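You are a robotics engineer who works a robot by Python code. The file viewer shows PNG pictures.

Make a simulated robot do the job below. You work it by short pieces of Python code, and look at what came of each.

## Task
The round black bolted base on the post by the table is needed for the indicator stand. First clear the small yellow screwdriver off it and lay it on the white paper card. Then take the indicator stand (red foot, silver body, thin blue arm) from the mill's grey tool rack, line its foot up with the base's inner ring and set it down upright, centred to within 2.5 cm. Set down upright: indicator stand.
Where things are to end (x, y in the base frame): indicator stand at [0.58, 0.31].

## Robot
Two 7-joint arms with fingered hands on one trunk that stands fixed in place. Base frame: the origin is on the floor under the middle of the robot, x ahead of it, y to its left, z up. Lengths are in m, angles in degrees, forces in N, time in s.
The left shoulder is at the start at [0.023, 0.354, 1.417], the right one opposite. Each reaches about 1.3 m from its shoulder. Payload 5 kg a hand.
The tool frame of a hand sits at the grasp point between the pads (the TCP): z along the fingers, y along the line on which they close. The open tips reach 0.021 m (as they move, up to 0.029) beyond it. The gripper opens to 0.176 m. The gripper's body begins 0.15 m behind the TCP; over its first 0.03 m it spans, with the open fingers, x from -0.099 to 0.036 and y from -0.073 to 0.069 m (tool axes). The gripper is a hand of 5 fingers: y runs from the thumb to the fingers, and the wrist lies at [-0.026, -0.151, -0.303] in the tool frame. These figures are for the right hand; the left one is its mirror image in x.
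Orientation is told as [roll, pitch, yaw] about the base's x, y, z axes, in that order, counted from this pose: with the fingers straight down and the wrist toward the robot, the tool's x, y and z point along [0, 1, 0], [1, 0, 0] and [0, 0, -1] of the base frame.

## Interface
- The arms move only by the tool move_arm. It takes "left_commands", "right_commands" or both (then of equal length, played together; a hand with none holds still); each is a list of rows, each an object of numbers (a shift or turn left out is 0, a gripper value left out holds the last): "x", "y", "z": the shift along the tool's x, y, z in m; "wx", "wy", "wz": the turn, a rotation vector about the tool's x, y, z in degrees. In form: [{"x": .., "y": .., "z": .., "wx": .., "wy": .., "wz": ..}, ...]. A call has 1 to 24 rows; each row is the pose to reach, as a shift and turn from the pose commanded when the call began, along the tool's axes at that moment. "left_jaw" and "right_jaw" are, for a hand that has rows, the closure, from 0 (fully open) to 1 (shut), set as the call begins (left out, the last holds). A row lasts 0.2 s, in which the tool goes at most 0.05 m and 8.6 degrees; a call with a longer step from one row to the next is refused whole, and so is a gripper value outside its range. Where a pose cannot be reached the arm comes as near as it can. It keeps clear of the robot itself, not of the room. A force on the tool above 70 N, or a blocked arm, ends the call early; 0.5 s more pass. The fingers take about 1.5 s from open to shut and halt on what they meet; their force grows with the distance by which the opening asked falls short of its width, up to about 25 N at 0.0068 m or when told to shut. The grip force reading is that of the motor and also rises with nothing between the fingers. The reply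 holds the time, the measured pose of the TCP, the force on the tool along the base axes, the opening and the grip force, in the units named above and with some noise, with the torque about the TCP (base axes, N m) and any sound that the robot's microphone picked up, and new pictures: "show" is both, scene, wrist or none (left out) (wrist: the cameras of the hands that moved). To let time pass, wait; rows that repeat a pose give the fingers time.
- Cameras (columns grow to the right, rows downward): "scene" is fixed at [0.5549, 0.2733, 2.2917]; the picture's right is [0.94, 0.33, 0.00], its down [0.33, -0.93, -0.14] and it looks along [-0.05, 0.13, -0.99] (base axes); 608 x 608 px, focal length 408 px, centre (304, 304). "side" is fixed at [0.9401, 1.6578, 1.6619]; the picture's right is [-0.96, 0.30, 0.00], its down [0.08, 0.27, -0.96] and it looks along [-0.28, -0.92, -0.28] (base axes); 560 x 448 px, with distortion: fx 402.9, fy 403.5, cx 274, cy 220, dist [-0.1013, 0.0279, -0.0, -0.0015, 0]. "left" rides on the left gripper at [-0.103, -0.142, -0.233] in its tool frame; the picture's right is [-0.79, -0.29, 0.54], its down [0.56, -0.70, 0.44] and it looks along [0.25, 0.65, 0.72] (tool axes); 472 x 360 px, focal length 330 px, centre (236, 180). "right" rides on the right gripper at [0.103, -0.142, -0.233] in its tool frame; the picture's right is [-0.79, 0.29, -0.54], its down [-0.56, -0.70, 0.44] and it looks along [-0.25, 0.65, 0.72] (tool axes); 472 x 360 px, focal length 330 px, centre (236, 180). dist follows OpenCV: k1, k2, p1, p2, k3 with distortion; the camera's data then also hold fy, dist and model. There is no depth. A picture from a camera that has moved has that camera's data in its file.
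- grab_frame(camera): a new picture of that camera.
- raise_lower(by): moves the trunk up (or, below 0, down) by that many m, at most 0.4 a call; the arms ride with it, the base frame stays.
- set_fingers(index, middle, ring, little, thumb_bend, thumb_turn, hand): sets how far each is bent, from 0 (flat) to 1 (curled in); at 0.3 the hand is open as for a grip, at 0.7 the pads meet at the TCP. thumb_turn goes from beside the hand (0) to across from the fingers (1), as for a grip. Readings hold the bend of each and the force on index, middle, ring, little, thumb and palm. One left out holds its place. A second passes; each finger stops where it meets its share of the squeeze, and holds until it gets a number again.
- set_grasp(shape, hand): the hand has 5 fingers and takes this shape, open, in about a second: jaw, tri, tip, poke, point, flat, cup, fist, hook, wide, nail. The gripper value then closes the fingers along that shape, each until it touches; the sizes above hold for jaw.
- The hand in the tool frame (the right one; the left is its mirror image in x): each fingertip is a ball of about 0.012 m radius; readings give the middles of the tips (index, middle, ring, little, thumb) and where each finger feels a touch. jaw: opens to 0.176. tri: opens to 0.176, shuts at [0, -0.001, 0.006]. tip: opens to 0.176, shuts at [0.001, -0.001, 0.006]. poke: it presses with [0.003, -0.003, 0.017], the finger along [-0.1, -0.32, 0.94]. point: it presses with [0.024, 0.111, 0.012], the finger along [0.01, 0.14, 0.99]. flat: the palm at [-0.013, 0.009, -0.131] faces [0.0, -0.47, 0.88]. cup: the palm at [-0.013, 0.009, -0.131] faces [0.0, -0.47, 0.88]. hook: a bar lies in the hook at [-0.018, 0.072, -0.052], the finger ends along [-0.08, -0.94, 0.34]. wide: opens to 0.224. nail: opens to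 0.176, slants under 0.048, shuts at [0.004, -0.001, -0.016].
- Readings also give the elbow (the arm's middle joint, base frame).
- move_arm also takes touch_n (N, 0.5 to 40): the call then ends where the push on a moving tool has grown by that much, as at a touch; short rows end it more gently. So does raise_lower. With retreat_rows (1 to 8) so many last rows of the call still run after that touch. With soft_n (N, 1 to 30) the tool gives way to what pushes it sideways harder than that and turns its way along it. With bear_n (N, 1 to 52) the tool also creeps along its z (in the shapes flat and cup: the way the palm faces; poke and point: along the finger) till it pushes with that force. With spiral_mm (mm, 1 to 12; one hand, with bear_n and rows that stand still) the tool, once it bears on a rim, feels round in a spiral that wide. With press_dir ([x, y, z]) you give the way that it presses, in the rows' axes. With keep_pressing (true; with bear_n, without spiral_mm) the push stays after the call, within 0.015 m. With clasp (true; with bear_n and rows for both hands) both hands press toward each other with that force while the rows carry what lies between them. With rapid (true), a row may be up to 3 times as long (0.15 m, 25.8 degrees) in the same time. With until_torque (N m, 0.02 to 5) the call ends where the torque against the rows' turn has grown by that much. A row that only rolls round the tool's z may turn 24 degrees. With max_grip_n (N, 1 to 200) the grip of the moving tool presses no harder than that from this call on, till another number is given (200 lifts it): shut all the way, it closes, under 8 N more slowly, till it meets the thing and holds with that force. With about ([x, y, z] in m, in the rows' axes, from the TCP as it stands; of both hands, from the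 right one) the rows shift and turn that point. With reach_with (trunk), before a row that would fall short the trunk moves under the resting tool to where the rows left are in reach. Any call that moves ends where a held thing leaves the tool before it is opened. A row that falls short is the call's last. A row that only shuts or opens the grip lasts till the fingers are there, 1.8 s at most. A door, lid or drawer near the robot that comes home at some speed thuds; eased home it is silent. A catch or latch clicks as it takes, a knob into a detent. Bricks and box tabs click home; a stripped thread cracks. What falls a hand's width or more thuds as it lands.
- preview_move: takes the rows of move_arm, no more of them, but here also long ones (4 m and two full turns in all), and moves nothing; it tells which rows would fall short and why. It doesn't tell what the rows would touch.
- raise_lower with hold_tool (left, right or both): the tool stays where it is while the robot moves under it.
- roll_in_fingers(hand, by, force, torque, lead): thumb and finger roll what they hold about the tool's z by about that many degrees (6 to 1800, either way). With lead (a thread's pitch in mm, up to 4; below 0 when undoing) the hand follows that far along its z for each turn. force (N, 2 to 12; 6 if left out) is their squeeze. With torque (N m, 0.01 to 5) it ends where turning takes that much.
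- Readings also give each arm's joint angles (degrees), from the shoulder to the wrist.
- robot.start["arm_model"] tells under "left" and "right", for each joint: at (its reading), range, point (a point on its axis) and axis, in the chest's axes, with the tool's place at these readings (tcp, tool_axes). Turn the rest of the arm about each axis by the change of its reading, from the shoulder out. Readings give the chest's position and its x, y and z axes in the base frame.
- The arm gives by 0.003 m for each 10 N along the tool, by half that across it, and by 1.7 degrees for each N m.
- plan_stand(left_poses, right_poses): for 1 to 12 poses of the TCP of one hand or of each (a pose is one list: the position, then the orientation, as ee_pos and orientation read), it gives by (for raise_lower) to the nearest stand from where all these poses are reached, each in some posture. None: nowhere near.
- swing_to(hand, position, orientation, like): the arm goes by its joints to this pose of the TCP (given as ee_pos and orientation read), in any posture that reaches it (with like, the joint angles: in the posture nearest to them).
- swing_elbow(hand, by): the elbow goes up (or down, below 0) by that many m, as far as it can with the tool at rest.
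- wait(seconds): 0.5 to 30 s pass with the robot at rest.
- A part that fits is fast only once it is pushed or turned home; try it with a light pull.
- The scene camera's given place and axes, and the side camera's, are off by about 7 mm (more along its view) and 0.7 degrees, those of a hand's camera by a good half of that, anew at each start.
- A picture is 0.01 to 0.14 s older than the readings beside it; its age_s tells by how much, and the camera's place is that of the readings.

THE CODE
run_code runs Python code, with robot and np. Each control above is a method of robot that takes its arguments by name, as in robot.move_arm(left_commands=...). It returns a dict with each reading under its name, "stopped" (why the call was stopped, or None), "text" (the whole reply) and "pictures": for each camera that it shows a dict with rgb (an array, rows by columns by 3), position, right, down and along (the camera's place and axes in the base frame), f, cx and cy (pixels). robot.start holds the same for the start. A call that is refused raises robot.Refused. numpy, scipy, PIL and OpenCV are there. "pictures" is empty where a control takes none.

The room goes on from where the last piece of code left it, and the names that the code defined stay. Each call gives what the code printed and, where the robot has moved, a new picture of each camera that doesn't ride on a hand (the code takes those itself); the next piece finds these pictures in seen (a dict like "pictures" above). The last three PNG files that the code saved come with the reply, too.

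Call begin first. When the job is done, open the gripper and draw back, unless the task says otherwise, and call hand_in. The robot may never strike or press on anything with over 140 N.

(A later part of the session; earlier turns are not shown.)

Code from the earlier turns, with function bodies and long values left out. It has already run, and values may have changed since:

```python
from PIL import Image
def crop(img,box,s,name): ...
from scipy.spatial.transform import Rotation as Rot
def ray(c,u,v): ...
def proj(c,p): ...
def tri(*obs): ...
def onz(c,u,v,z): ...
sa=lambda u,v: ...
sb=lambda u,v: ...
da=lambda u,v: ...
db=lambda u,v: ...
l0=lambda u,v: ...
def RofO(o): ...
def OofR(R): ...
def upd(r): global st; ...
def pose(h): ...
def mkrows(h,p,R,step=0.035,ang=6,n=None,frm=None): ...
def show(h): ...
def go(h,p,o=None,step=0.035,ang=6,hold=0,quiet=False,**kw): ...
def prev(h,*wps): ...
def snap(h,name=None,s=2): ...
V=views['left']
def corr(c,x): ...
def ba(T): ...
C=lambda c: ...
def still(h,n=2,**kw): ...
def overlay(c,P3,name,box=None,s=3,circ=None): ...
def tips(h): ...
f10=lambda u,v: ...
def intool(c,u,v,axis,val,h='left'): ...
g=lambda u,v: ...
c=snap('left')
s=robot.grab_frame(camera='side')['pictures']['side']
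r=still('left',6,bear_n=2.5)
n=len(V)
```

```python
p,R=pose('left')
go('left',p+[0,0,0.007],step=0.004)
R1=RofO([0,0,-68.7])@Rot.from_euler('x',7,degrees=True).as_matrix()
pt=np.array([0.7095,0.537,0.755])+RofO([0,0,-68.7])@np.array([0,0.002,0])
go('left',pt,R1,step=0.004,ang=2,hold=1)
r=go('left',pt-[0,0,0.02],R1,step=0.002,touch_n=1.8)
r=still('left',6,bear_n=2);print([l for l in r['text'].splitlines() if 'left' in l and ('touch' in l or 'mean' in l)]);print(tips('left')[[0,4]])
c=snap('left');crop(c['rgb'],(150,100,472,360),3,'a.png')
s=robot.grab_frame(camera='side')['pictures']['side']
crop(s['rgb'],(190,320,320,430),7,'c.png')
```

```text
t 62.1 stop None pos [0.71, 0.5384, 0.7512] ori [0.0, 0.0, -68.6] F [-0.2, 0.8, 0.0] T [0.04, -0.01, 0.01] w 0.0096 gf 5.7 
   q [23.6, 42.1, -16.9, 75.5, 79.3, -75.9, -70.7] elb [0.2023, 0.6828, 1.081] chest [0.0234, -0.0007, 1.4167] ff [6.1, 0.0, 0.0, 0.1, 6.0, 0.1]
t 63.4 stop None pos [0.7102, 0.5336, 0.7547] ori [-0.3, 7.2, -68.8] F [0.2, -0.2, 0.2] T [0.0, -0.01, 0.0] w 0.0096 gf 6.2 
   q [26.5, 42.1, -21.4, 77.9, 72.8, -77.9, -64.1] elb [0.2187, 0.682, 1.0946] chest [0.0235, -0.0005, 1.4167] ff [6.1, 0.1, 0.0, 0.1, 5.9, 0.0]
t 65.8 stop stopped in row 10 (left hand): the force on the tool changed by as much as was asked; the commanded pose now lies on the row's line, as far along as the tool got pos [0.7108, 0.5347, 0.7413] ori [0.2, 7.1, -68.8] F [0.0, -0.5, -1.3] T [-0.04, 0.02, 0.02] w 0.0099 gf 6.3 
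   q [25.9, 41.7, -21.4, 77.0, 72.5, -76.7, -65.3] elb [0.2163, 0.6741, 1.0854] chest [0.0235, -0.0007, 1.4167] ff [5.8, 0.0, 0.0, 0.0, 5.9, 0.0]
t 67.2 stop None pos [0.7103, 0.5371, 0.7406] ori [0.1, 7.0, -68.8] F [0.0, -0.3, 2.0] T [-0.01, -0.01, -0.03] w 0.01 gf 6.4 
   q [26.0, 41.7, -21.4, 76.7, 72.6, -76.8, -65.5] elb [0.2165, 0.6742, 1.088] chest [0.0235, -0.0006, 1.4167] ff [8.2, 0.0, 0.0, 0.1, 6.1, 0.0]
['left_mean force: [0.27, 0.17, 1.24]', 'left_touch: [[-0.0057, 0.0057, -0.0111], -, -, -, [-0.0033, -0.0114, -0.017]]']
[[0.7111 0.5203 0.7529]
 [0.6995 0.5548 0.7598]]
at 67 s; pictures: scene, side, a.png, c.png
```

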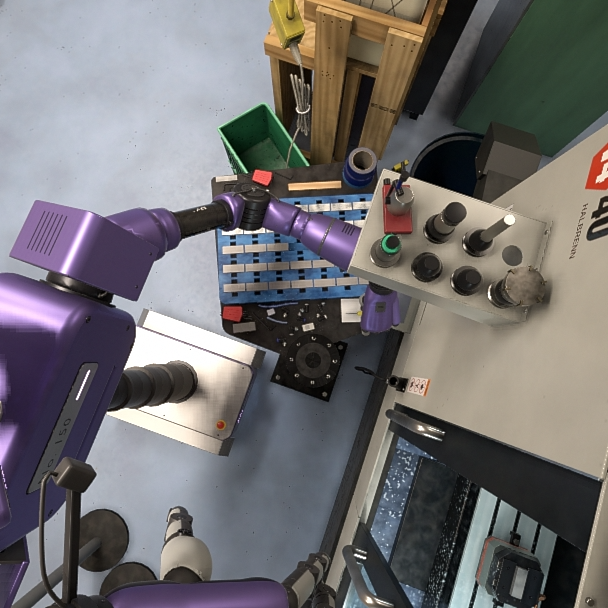

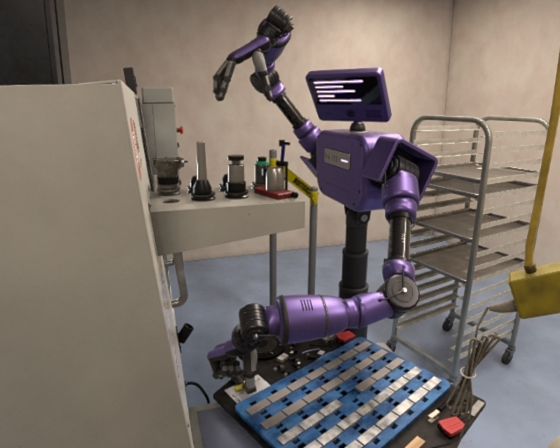

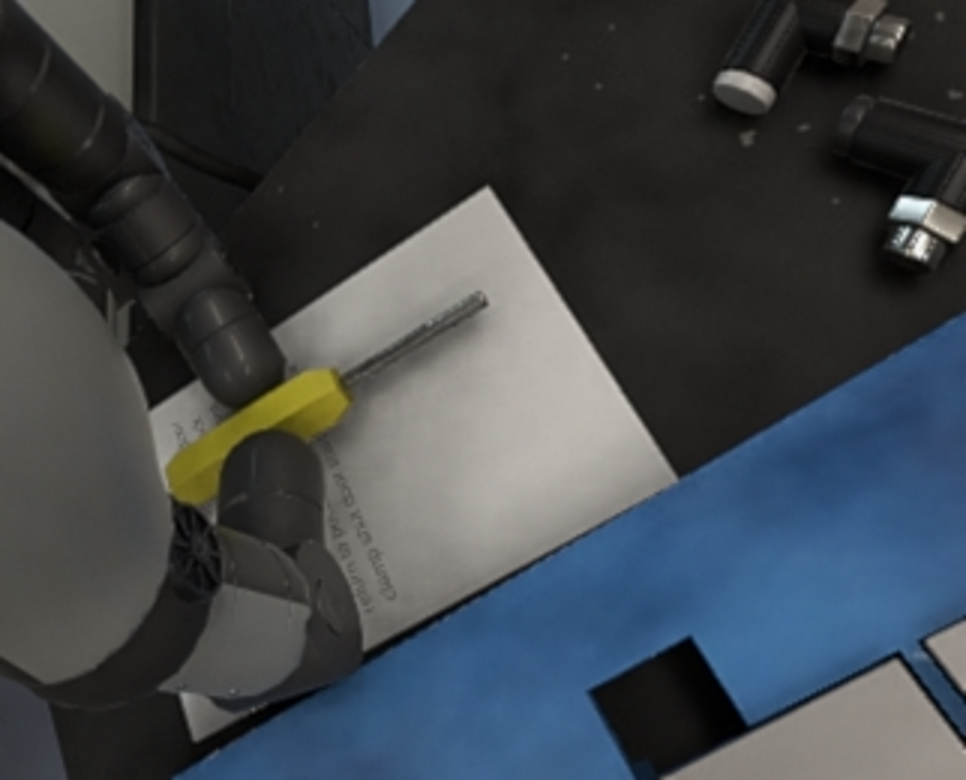

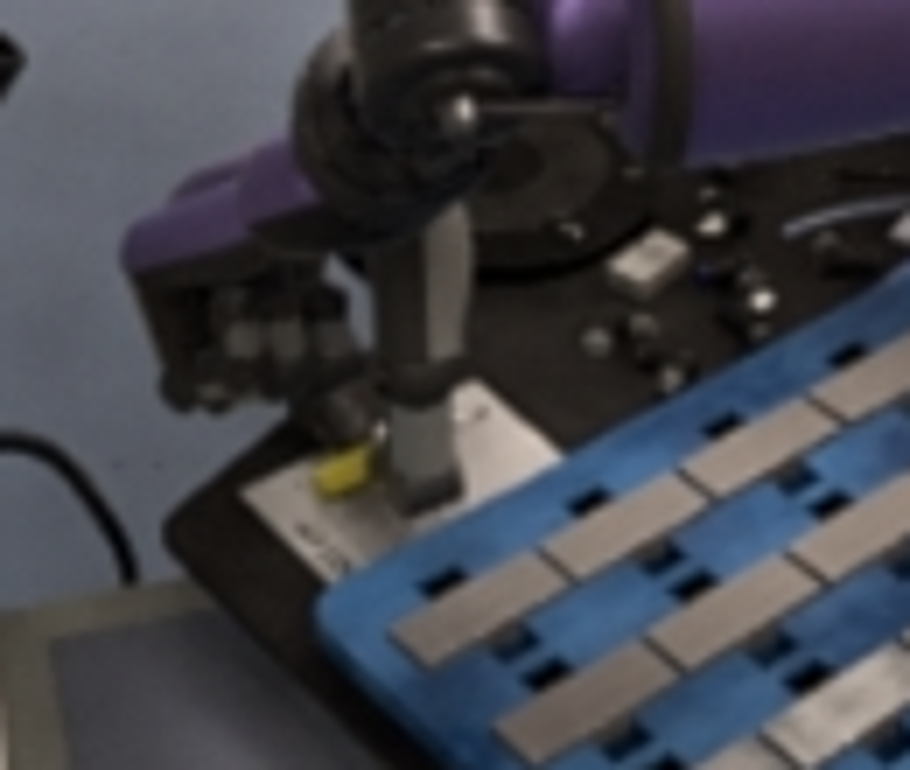

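```python
r=upd(robot.move_arm(left_commands=[{'z':-0.0008}]*2));show('left')
r=still('left',6,left_jaw=0.865)
c=snap('left');crop(c['rgb'],(150,100,472,360),3,'a.png')
p,R=pose('left')
go('left',p+[0,0,0.035],step=0.006)
go('left',[0.72,0.53,0.84],[0,0,-65],step=0.02,hold=2)
c=snap('left','b.png')
```

```text
t 67.9 stop None pos [0.7104, 0.5369, 0.7406] ori [0.1, 7.0, -68.8] F [0.0, 0.8, 1.2] T [0.0, 0.03, 0.0] w 0.01 gf 5.9 
   q [26.1, 41.7, -21.4, 76.7, 72.6, -76.8, -65.5] elb [0.218, 0.6752, 1.0854] chest [0.0236, -0.0006, 1.4167] ff [7.4, 0.0, 0.0, 0.0, 6.1, 0.1]
t 70.4 stop None pos [0.7108, 0.5349, 0.7432] ori [0.0, 6.9, -68.8] F [1.4, -0.5, 2.3] T [-0.1, 0.0, -0.04] w 0.0241 gf 0.1 
   q [26.1, 41.7, -21.4, 76.8, 72.7, -76.8, -65.5] elb [0.218, 0.6752, 1.0854] chest [0.0234, -0.0008, 1.4168] ff [3.1, 0.0, 0.1, 0.0, 0.0, 0.0]
t 72.1 stop None pos [0.7101, 0.5355, 0.7745] ori [0.2, 7.2, -68.8] F [-0.8, -0.1, 0.4] T [0.02, 0.04, 0.01] w 0.0256 gf 0.1 
   q [26.5, 43.1, -20.7, 79.9, 73.2, -78.9, -63.0] elb [0.2178, 0.6881, 1.0948] chest [0.0235, -0.0006, 1.4167] ff [0.1, 0.0, 0.0, 0.0, 0.0, 0.0]
t 73.4 stop None pos [0.7211, 0.5297, 0.841] ori [0.0, 0.0, -65.2] F [0.0, -0.2, -0.7] T [-0.01, 0.05, -0.02] w 0.0256 gf 0.0 
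   q [25.3, 44.9, -15.1, 83.5, 79.3, -79.2, -59.9] elb [0.2032, 0.7006, 1.1037] chest [0.024, 0.0001, 1.4166] ff [0.0, 0.0, 0.1, 0.1, 0.0, 0.1]
at 73 s; pictures: scene, side, a.png, b.png
```

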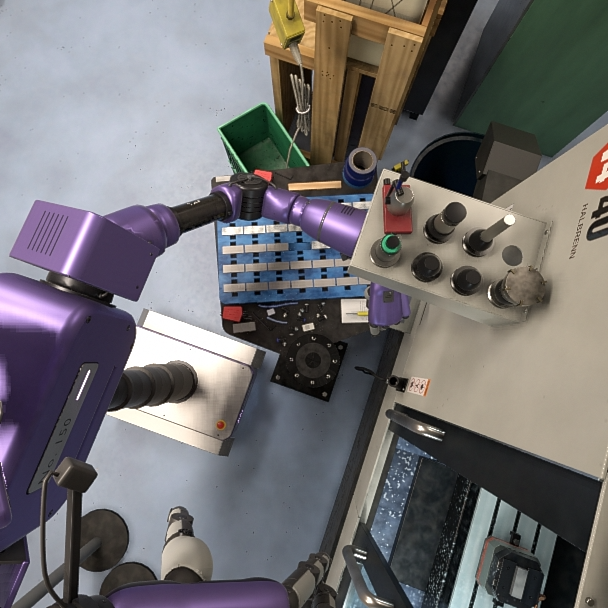

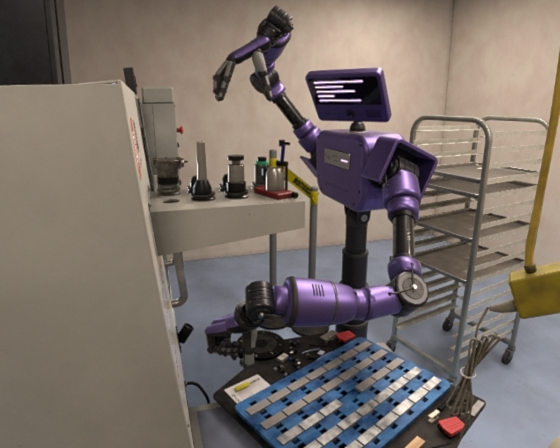

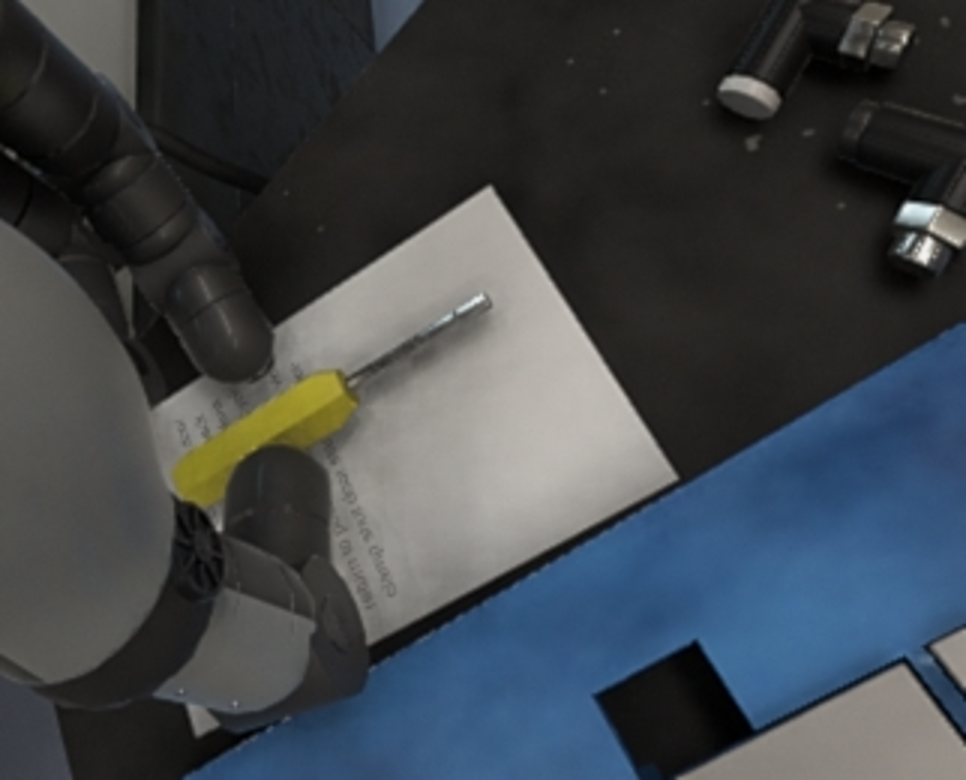

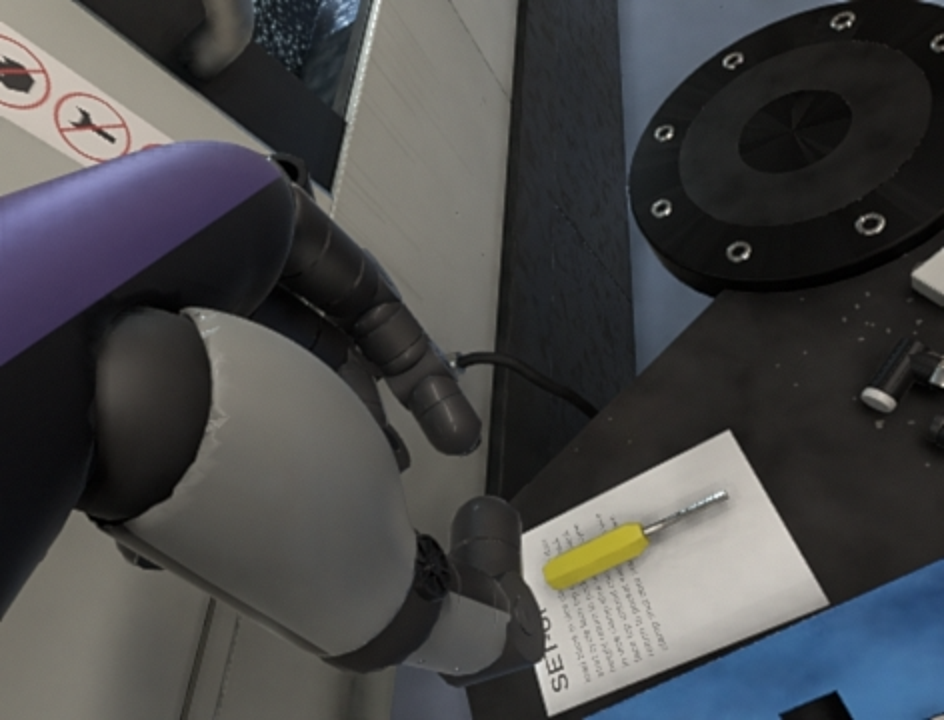

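```python
go('left',[0.60,0.50,0.90],[0,0,-55])
go('left',[0.48,0.50,1.04],[0,0,-50])
def zc(i,box,s=7):
    return np.array(Image.fromarray(np.clip(V[i]['rgb']*1.6,0,255).astype('uint8')).crop(box).resize(((box[2]-box[0])*s,(box[3]-box[1])*s),Image.BICUBIC))
BX={1:(290,110,410,230),2:(300,110,460,270),3:(305,110,472,285)}
for i,n in zip((1,2,3),'abc'): Image.fromarray(zc(i,BX[i],6)).save(n+'.png')
```

```text
t 74.9 stop None pos [0.5989, 0.4997, 0.8993] ori [-0.2, -0.5, -54.8] F [-0.2, 0.2, -1.0] T [-0.02, 0.04, -0.06] w 0.0256 gf 0.0 
   q [3.9, 54.1, -2.7, 110.7, 78.3, -71.8, -37.3] elb [0.0754, 0.757, 1.1263] chest [0.0236, 0.0002, 1.4166] ff [0.0, 0.0, 0.0, 0.1, 0.1, 0.0]
t 76.6 stop None pos [0.4792, 0.5019, 1.0393] ori [0.9, -0.4, -49.5] F [0.2, -2.4, -1.4] T [0.3, 0.18, -0.03] w 0.0257 gf 0.0 
   q [-16.4, 58.1, 26.4, 132.4, 83.7, -78.8, -22.4] elb [-0.0216, 0.7872, 1.1665] chest [0.0236, 0.0006, 1.4151] ff [0.0, 0.1, 0.1, 0.1, 0.0, 0.0]
at 77 s; pictures: scene, side, a.png, b.png, c.png
```

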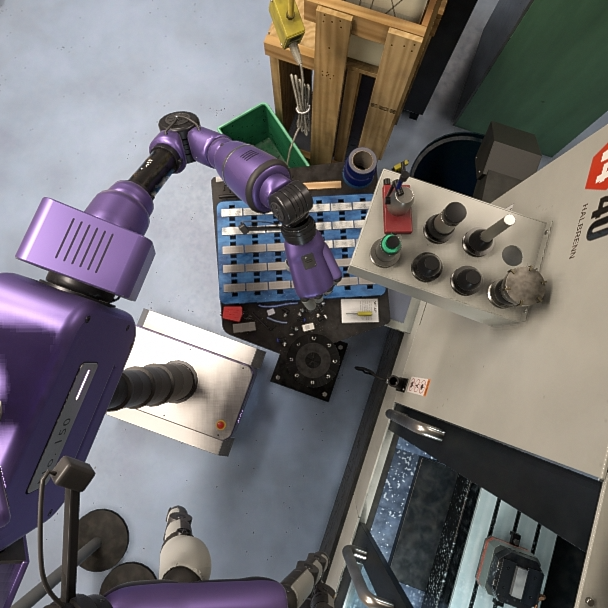

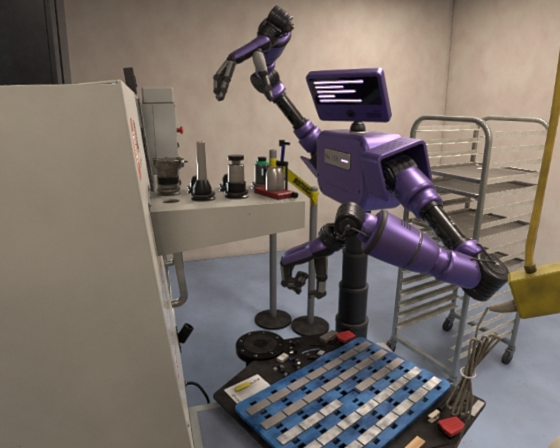

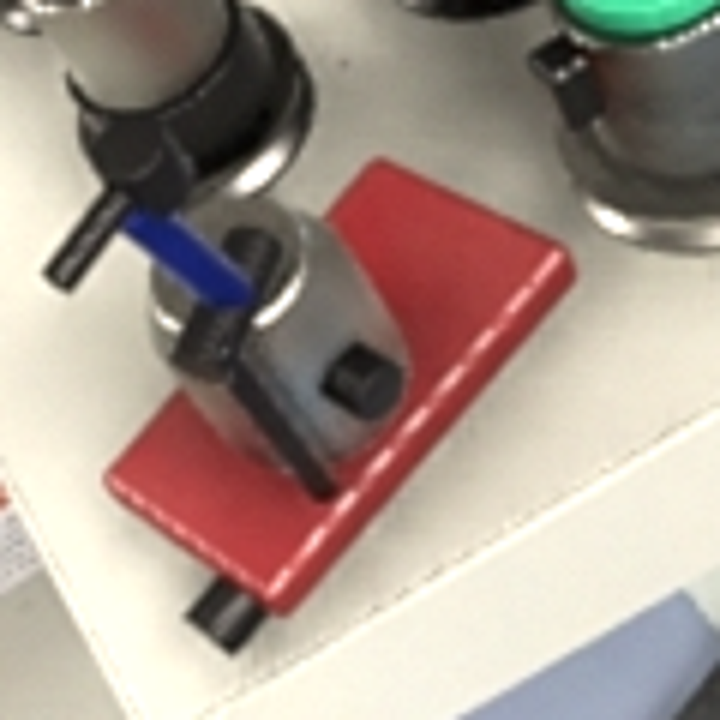

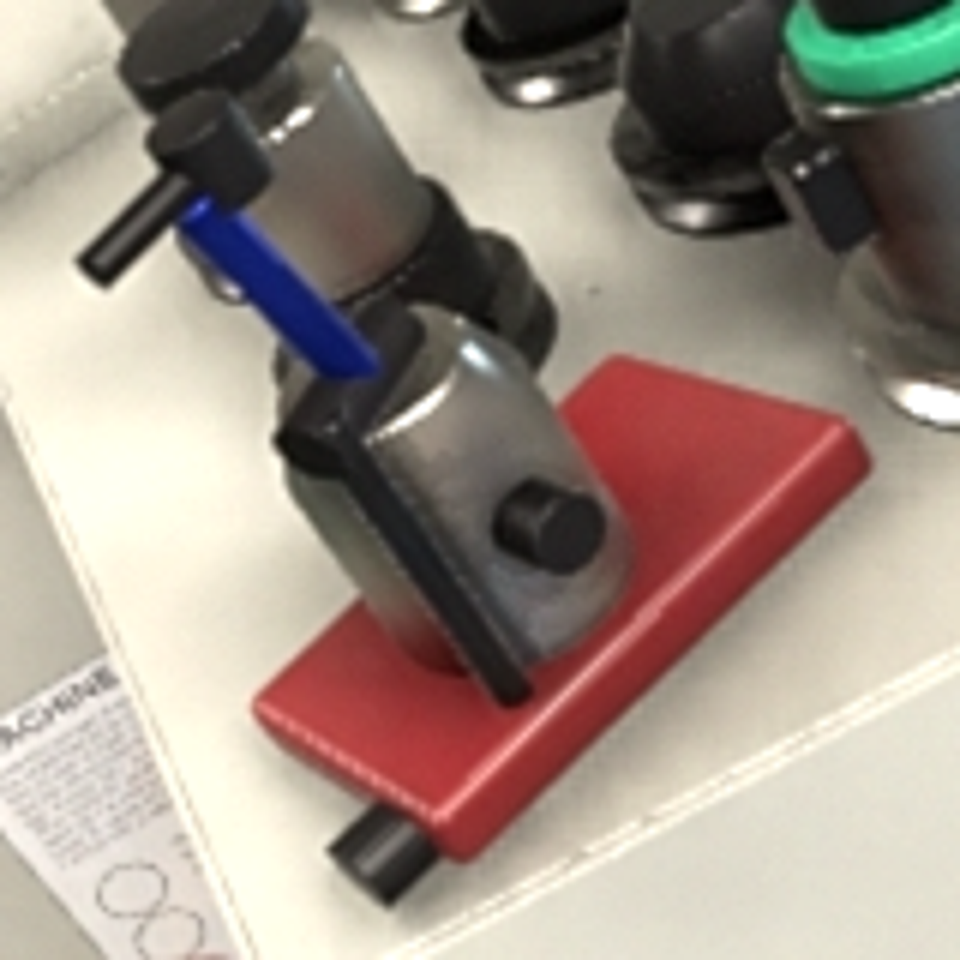

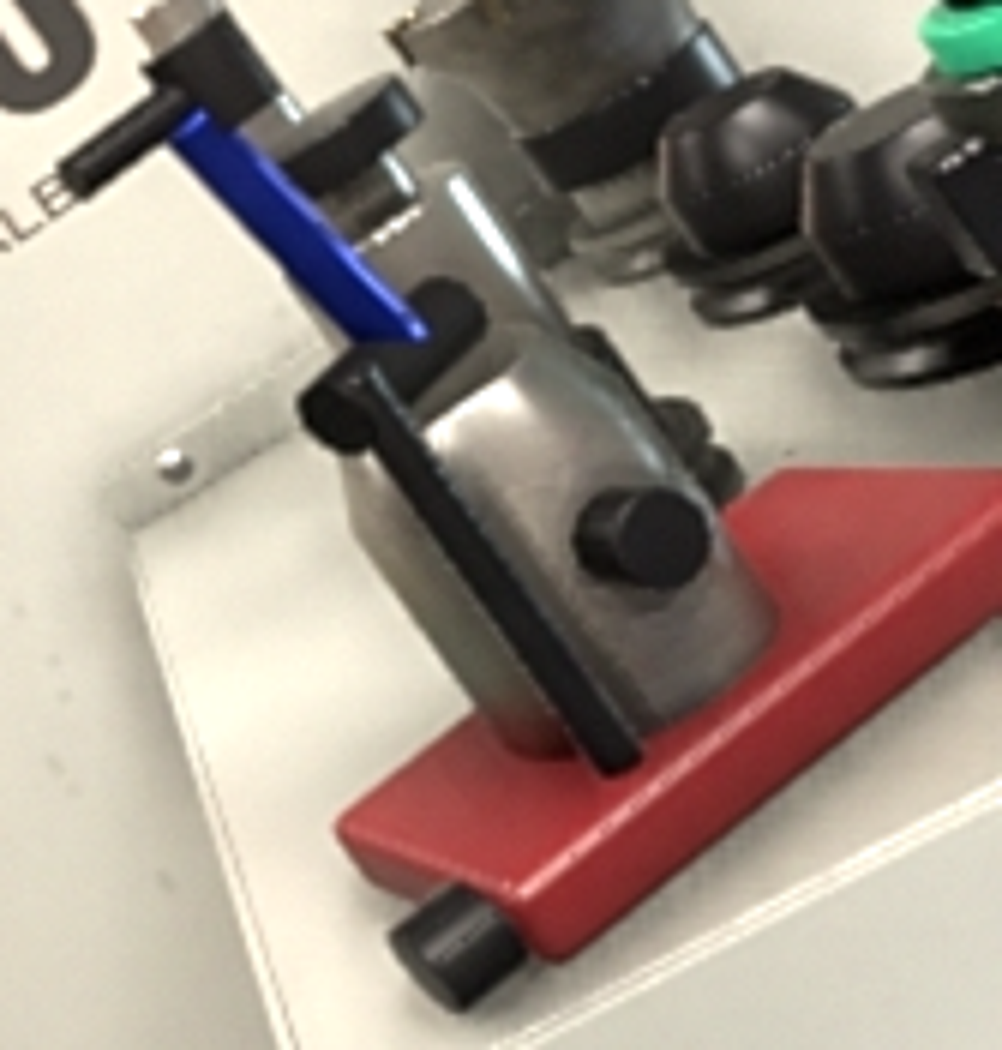

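```python
z_=lambda i,u,v:(C(V[i]),BX[i][0]+u/6,BX[i][1]+v/6)
M={}
def t3(n,*o):
    p,e=tri(*o);M[n]=p;print(n,p,e)
t3('knob end',z_(1,378,392),z_(2,568,530),z_(3,665,538))
t3('post foot',z_(1,324,492),z_(2,514,692),z_(3,620,762))
t3('post top',z_(1,220,345),z_(2,335,420),z_(3,362,375))
t3('blue low',z_(1,240,298),z_(2,360,372),z_(3,395,338))
t3('blue high',z_(1,135,218),z_(2,195,215),z_(3,185,128))
t3('cap top',z_(1,125,142),z_(2,188,122),z_(3,180,40))
t3('pin end',z_(1,58,280),z_(2,93,273),z_(3,72,182))
t3('footknob',z_(1,210,632),z_(2,360,875),z_(3,428,968))
t3('A',z_(1,380,160),z_(2,615,357),z_(3,778,470))
t3('B',z_(1,562,250),z_(2,845,420))
t3('C',z_(1,276,597),z_(2,440,815),z_(3,518,895))
t3('D',z_(1,107,480),z_(2,256,708),z_(3,338,828))
t3('Cbot',z_(1,284,615),z_(2,462,860),z_(3,552,960))
t3('bodytop',z_(1,230,262),z_(2,375,372))
l=lambda i,u,v:(C(V[i]),u/2,v/2)
t3('green top',l(0,766,288),l(1,793,190),l(2,893,197))
t3('holder top',l(0,585,268),l(1,602,183),l(2,670,228))
t3('rod top',l(0,524,178),l(1,531,90),l(2,612,155))
t3('rack near',l(0,906,371),l(1,940,283))
```

```text
knob end [0.6029 0.6498 1.4815] [0.0018 0.0006 0.0012]
post foot [0.6053 0.673  1.4534] [0.0013 0.0006 0.0006]
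post top [0.6054 0.6712 1.5264] [0.0017 0.001  0.0011]
blue low [0.6126 0.663  1.5268] [0.0011 0.0007 0.0005]
blue high [0.609  0.6704 1.5728] [0.001  0.0011 0.0007]
cap top [0.6168 0.6631 1.5838] [0.0015 0.0014 0.0008]
pin end [0.6044 0.6889 1.5766] [0.001  0.0008 0.0006]
footknob [0.5944 0.7145 1.4447] [0.0008 0.0006 0.0005]
A [0.6784 0.6159 1.4513] [0.0006 0.0008 0.0003]
B [0.6282 0.5967 1.4492] [0.0012 0.0012]
C [0.5905 0.6964 1.4505] [0.0007 0.0008 0.0002]
D [0.6441 0.7165 1.4494] [0.0008 0.0009 0.0004]
Cbot [0.5916 0.698  1.438 ] [0.0007 0.0007 0.0001]
bodytop [0.6354 0.6602 1.5091] [0.001 0.001]
green top [0.6398 0.5524 1.5261] [0.001  0.002  0.0014]
holder top [0.7347 0.642  1.5424] [0.0025 0.0023 0.0008]
rod top [0.8229 0.6416 1.5816] [0.001  0.0013 0.0021]
rack near [0.5917 0.5006 1.4101] [0.0008 0.0008]
at 77 s; pictures: none, as the robot has not moved
```

```python
t3('clip',z_(1,565,80),z_(2,820,195))
def ring(cx,cy,r,z,n=36): return [np.array([cx+r*np.cos(a),cy+r*np.sin(a),z]) for a in np.linspace(0,2*np.pi,n,endpoint=False)]
bx,by,br=0.6345,0.6585,0.027
for i,n in zip((1,2,3),'abc'):
    cc=dict(C(V[i]));cc['rgb']=np.clip(cc['rgb']*1.6,0,255).astype('uint8')
    overlay(cc,ring(bx,by,br,1.450)+ring(bx,by,br,1.50),n+'.png',box=BX[i],s=5)
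r=robot.plan_stand(left_poses=[[0.636,0.657,1.49,0,0,65],[0.636,0.657,1.65,0,0,65],[0.58,0.31,0.81,0,0,30]]);print(r['text'])
```

```text
clip [0.6439 0.5777 1.4836] [0.0008 0.0008]
by: 0.0
at 77 s; pictures: scene, side, a.png, b.png, c.png
```

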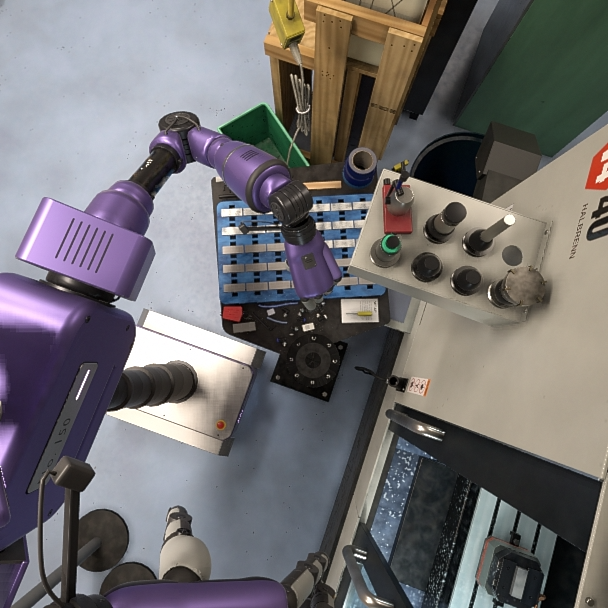

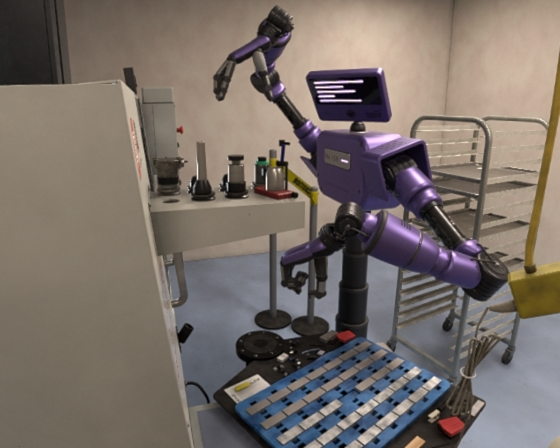

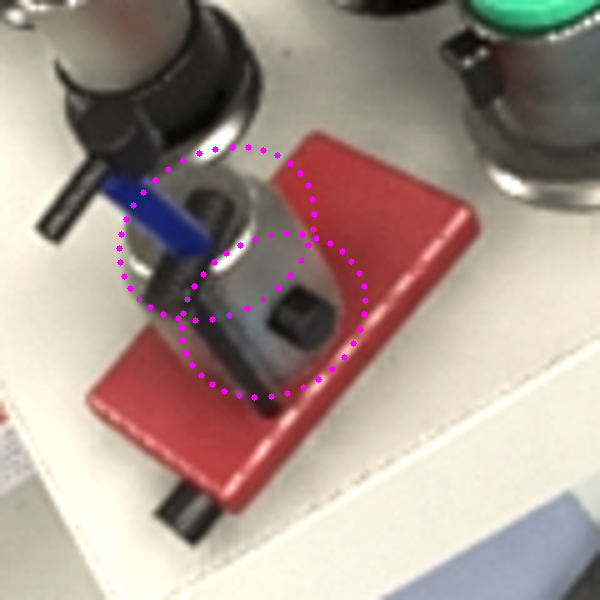

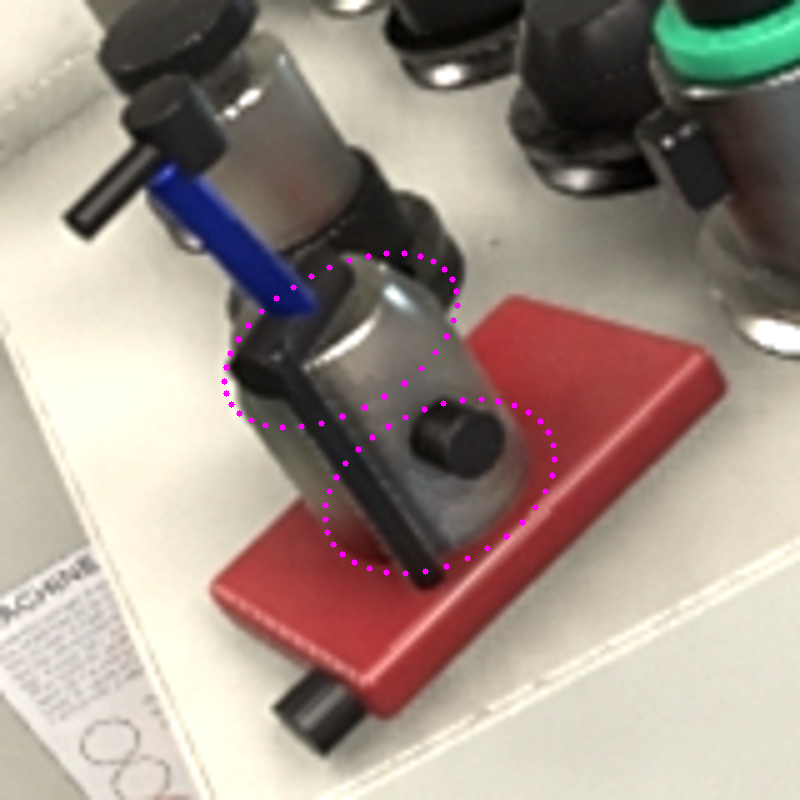

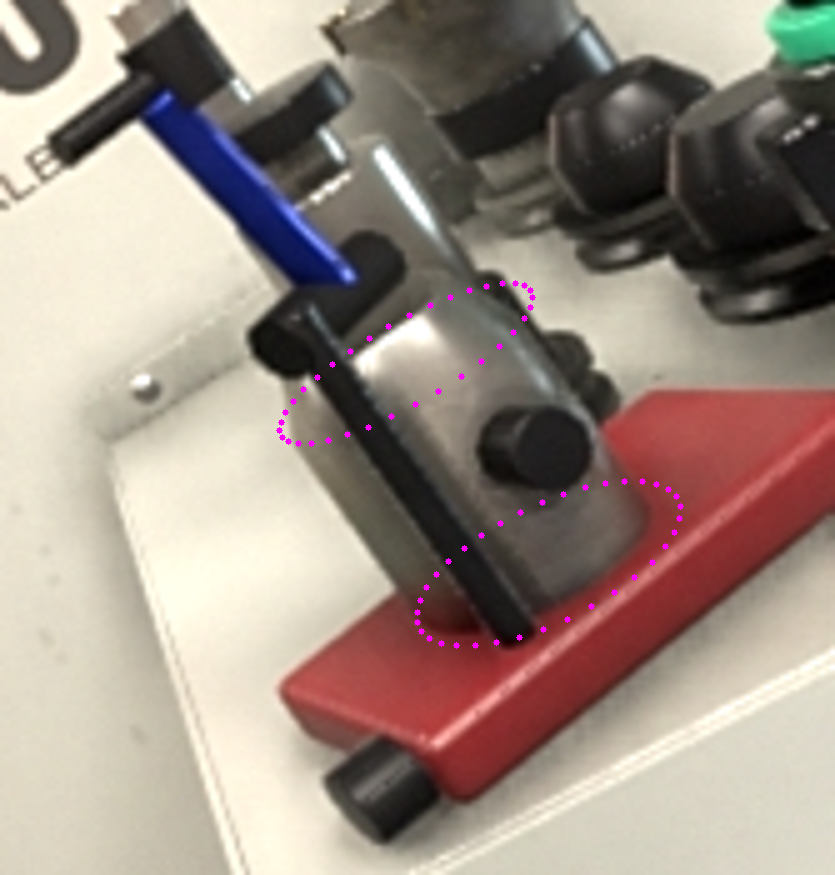

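```python
prev('right',([0.52,-0.20,1.70],[0,0,0]))
go('right',[0.52,-0.20,1.70],[0,0,0])
r=upd(robot.set_grasp(shape='jaw',hand='left'))
go('left',[0.43,0.64,1.18],[0,-10,-30],left_jaw=0.5,max_grip_n=200)
go('left',[0.42,0.72,1.35],[0,-22,-15])
go('left',[0.44,0.74,1.52],[0,-30,0])
```

```text
every row is in reach
right fingertips at the last pose, as now bent (base frame): [[0.618, -0.189, 1.694], [0.618, -0.219, 1.693], [0.619, -0.248, 1.7], [0.615, -0.275, 1.732], [0.417, -0.2, 1.696]]
t 79.2 stop None pos [0.5164, -0.2017, 1.703] ori [-0.1, 0.1, -0.1] F [0.2, 0.2, 0.5] T [0.01, -0.04, -0.03] w 0.1756 gf 0.0 
   q [147.4, 35.8, -82.8, 98.6, -71.6, 105.5, -113.8] elb [0.2507, -0.6175, 1.7772] chest [0.0242, -0.0009, 1.4177] ff [0.0, 0.1, 0.0, 0.0, 0.0, 0.0]
t 81.8 stop None pos [0.4302, 0.6371, 1.1822] ori [-0.1, -10.8, -29.4] F [0.4, 0.3, -0.2] T [-0.01, 0.13, 0.0] w 0.0883 gf 0.1 
   q [-20.4, 47.6, 61.6, 131.1, 92.9, -92.2, -17.5] elb [-0.0715, 0.7438, 1.1208] chest [0.0238, -0.0005, 1.4177] ff [0.0, 0.1, 0.0, 0.0, 0.1, 0.0]
t 83.5 stop None pos [0.4229, 0.7195, 1.3478] ori [0.2, -21.4, -15.5] F [0.9, -0.4, -1.0] T [0.04, -0.02, 0.02] w 0.0873 gf 0.0 
   q [-13.4, 54.5, 76.6, 125.6, 95.5, -96.4, -6.1] elb [-0.0311, 0.7791, 1.1604] chest [0.0242, -0.0008, 1.4177] ff [0.1, 0.0, 0.0, 0.0, 0.0, 0.0]
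t 85.6 stop None pos [0.441, 0.7399, 1.5216] ori [0.0, -29.8, -0.2] F [0.1, -0.5, -0.4] T [0.01, -0.05, 0.02] w 0.0874 gf 0.1 
   q [-9.7, 69.0, 82.5, 123.7, 88.5, -95.4, 12.7] elb [0.0011, 0.8338, 1.2735] chest [0.0243, -0.0005, 1.4179] ff [0.0, 0.1, 0.0, 0.0, 0.0, 0.0]
at 86 s; pictures: scene, side
```

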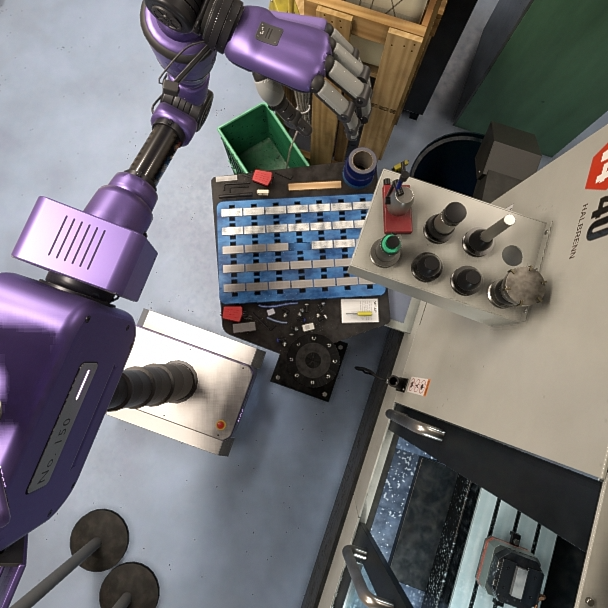

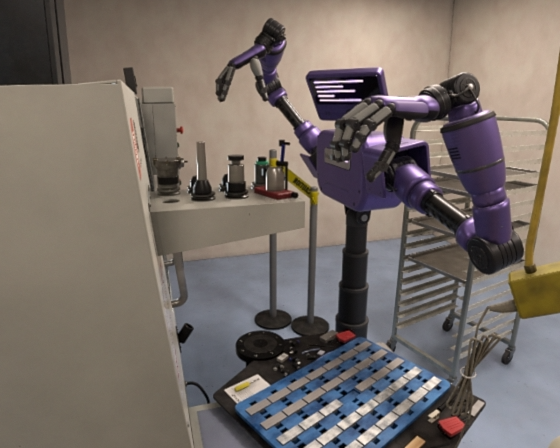

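```python
r=upd(robot.raise_lower(by=0.15));show('left');show('right')
prev('left',([0.50,0.72,1.68],[0,-5,15]),([0.56,0.69,1.66],[0,0,40]),([0.636,0.66,1.65],[0,0,65]),([0.636,0.66,1.49],[0,0,65]),([0.636,0.66,1.63],[0,0,65]))
```

```text
t 88.0 stop None pos [0.4406, 0.7414, 1.6724] ori [0.0, -29.8, -0.2] F [1.4, -0.6, 0.6] T [-0.07, 0.06, -0.04] w 0.0874 gf 0.0 
   q [13.6, 66.5, 66.1, 123.5, 83.9, -105.4, 12.0] elb [0.072, 0.8242, 1.4034] chest [0.0223, 0.0004, 1.5668] ff [0.0, 0.0, 0.1, 0.0, 0.0, 0.0]
t 88.0 stop None pos [0.5187, -0.2026, 1.8501] ori [-0.1, 0.2, -0.1] F [-0.4, 0.1, 0.1] T [0.01, 0.09, 0.01] w 0.1756 gf 0.1 
   q [134.4, 33.1, -66.1, 98.6, -79.6, 116.2, -110.9] elb [0.3206, -0.5995, 1.8795] chest [0.0223, 0.0004, 1.5668] ff [0.0, 0.0, 0.0, 0.1, 0.0, 0.0]
every row is in reach
left fingertips at the last pose, as now bent (base frame): [[0.669, 0.707, 1.623], [0.643, 0.72, 1.623], [0.616, 0.732, 1.63], [0.593, 0.747, 1.651], [0.612, 0.608, 1.625]]
at 88 s; pictures: scene, side
```

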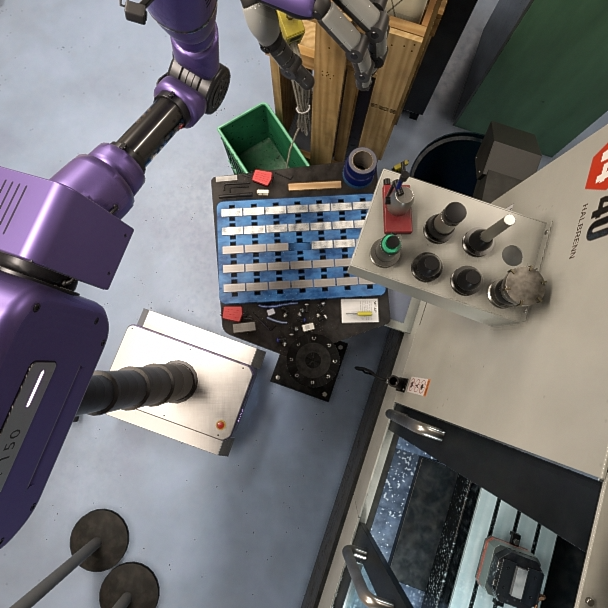

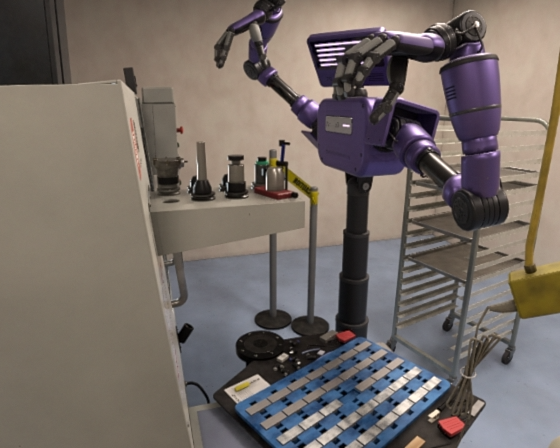

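```python
go('left',[0.50,0.72,1.68],[0,-5,15])
go('left',[0.55,0.72,1.66],[0,0,40],hold=2);c=snap('left','a.png')
go('left',[0.56,0.70,1.64],[0,0,65],hold=2);c=snap('left','b.png')
print(len(V))
```

```text
t 90.1 stop None pos [0.5022, 0.7183, 1.6795] ori [0.2, -5.2, 15.1] F [-0.6, 0.0, 0.2] T [-0.03, -0.05, 0.02] w 0.0875 gf 0.0 
   q [6.4, 92.6, 48.2, 112.1, 87.1, -104.8, 33.6] elb [0.0409, 0.8525, 1.6208] chest [0.0227, 0.0008, 1.5673] ff [0.0, 0.0, 0.1, 0.0, 0.0, 0.0]
t 92.6 stop None pos [0.5471, 0.7235, 1.6601] ori [-0.2, 0.2, 40.2] F [0.4, 2.0, 0.4] T [-0.02, -0.03, -0.03] w 0.0875 gf 0.1 
   q [-0.4, 104.5, 41.2, 108.9, 84.3, -104.8, 58.8] elb [0.0486, 0.8303, 1.715] chest [0.0231, 0.0008, 1.5672] ff [0.0, 0.1, 0.0, 0.0, 0.1, 0.0]
t 94.4 stop None pos [0.5606, 0.6964, 1.6403] ori [0.0, -0.3, 64.8] F [-0.3, -1.1, 0.4] T [0.05, 0.0, 0.01] w 0.0875 gf 0.0 
   q [-0.7, 118.4, 29.4, 110.2, 88.7, -104.4, 87.9] elb [0.0564, 0.7866, 1.8208] chest [0.023, -0.0007, 1.5671] ff [0.0, 0.0, 0.0, 0.0, 0.1, 0.1]
25
at 94 s; pictures: scene, side, a.png, b.png
```

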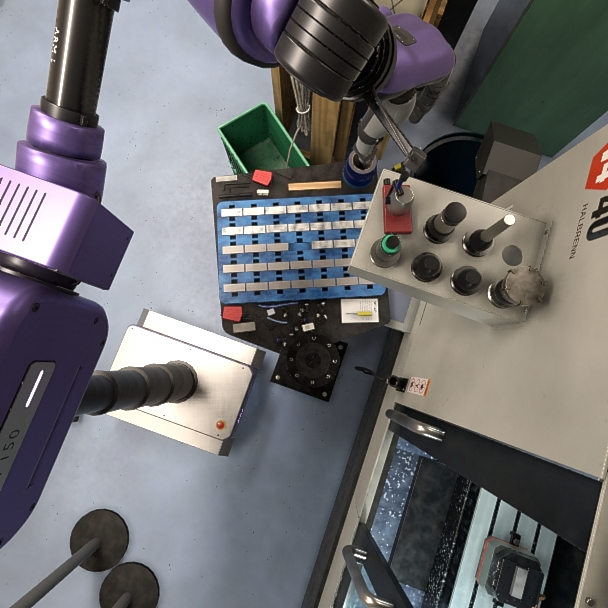

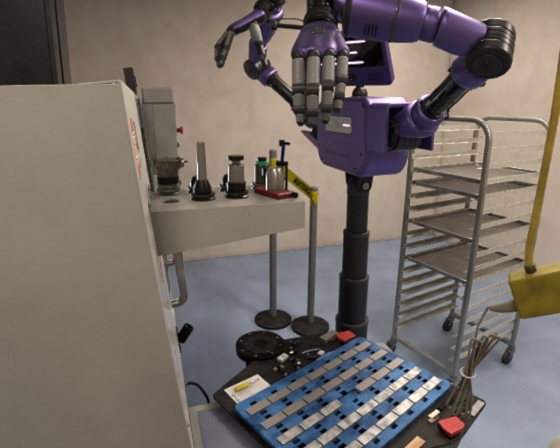

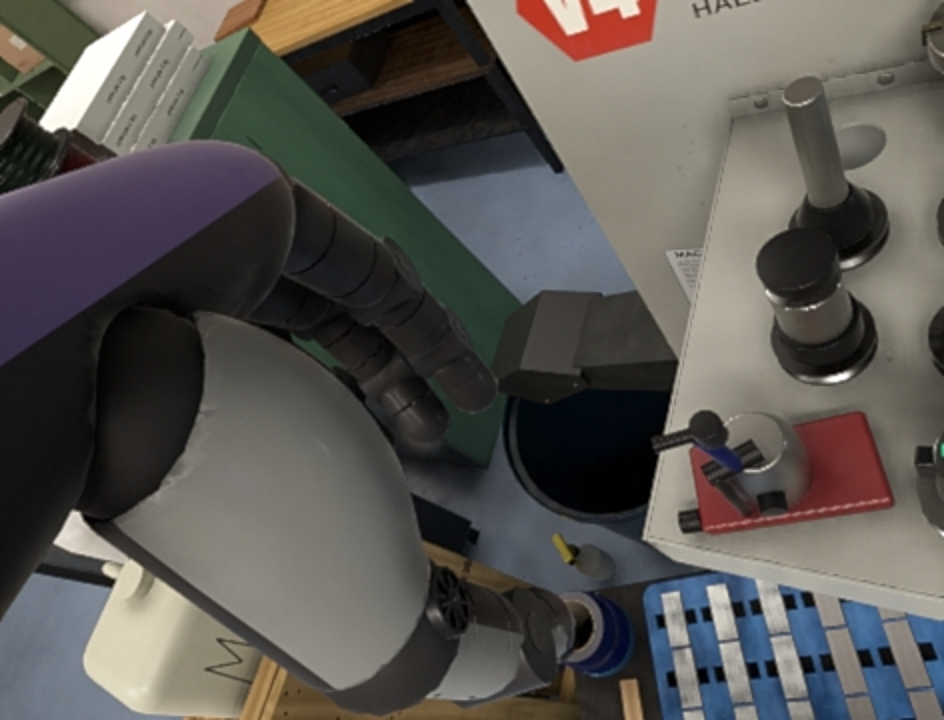

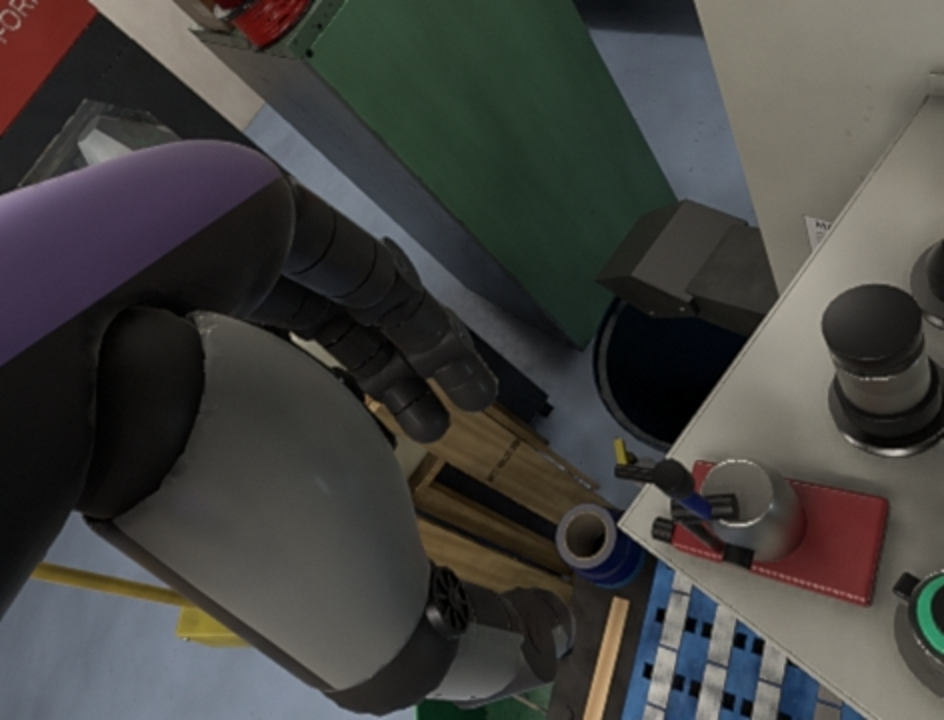

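```python
go('left',[0.60,0.64,1.635],[0,0,65],hold=2);c=snap('left')
bx,by,br=0.633,0.662,0.024
BX.update({23:(310,180,460,290),24:(300,205,460,320),25:(260,170,440,330)})
for i,n in zip((23,24,25),'abc'):
    cc=dict(C(V[i]));cc['rgb']=np.clip(cc['rgb']*1.4,0,255).astype('uint8')
    overlay(cc,ring(bx,by,br,1.450,24)+ring(bx,by,0.018,1.513,24)+[M[k] for k in 'ABCD']+[M['cap top'],M['pin end'],M['knob end']],n+'.png',box=BX[i],s=6)
```

```text
t 96.3 stop None pos [0.5993, 0.6438, 1.633] ori [0.2, 0.1, 64.8] F [0.0, -0.9, 0.1] T [0.01, 0.06, -0.01] w 0.0875 gf 0.0 
   q [-7.7, 125.3, 32.4, 108.7, 93.1, -100.3, 93.2] elb [0.0924, 0.7484, 1.8631] chest [0.0233, -0.0004, 1.5671] ff [0.1, 0.0, 0.0, 0.0, 0.1, 0.1]
at 96 s; pictures: scene, side, a.png, b.png, c.png
```

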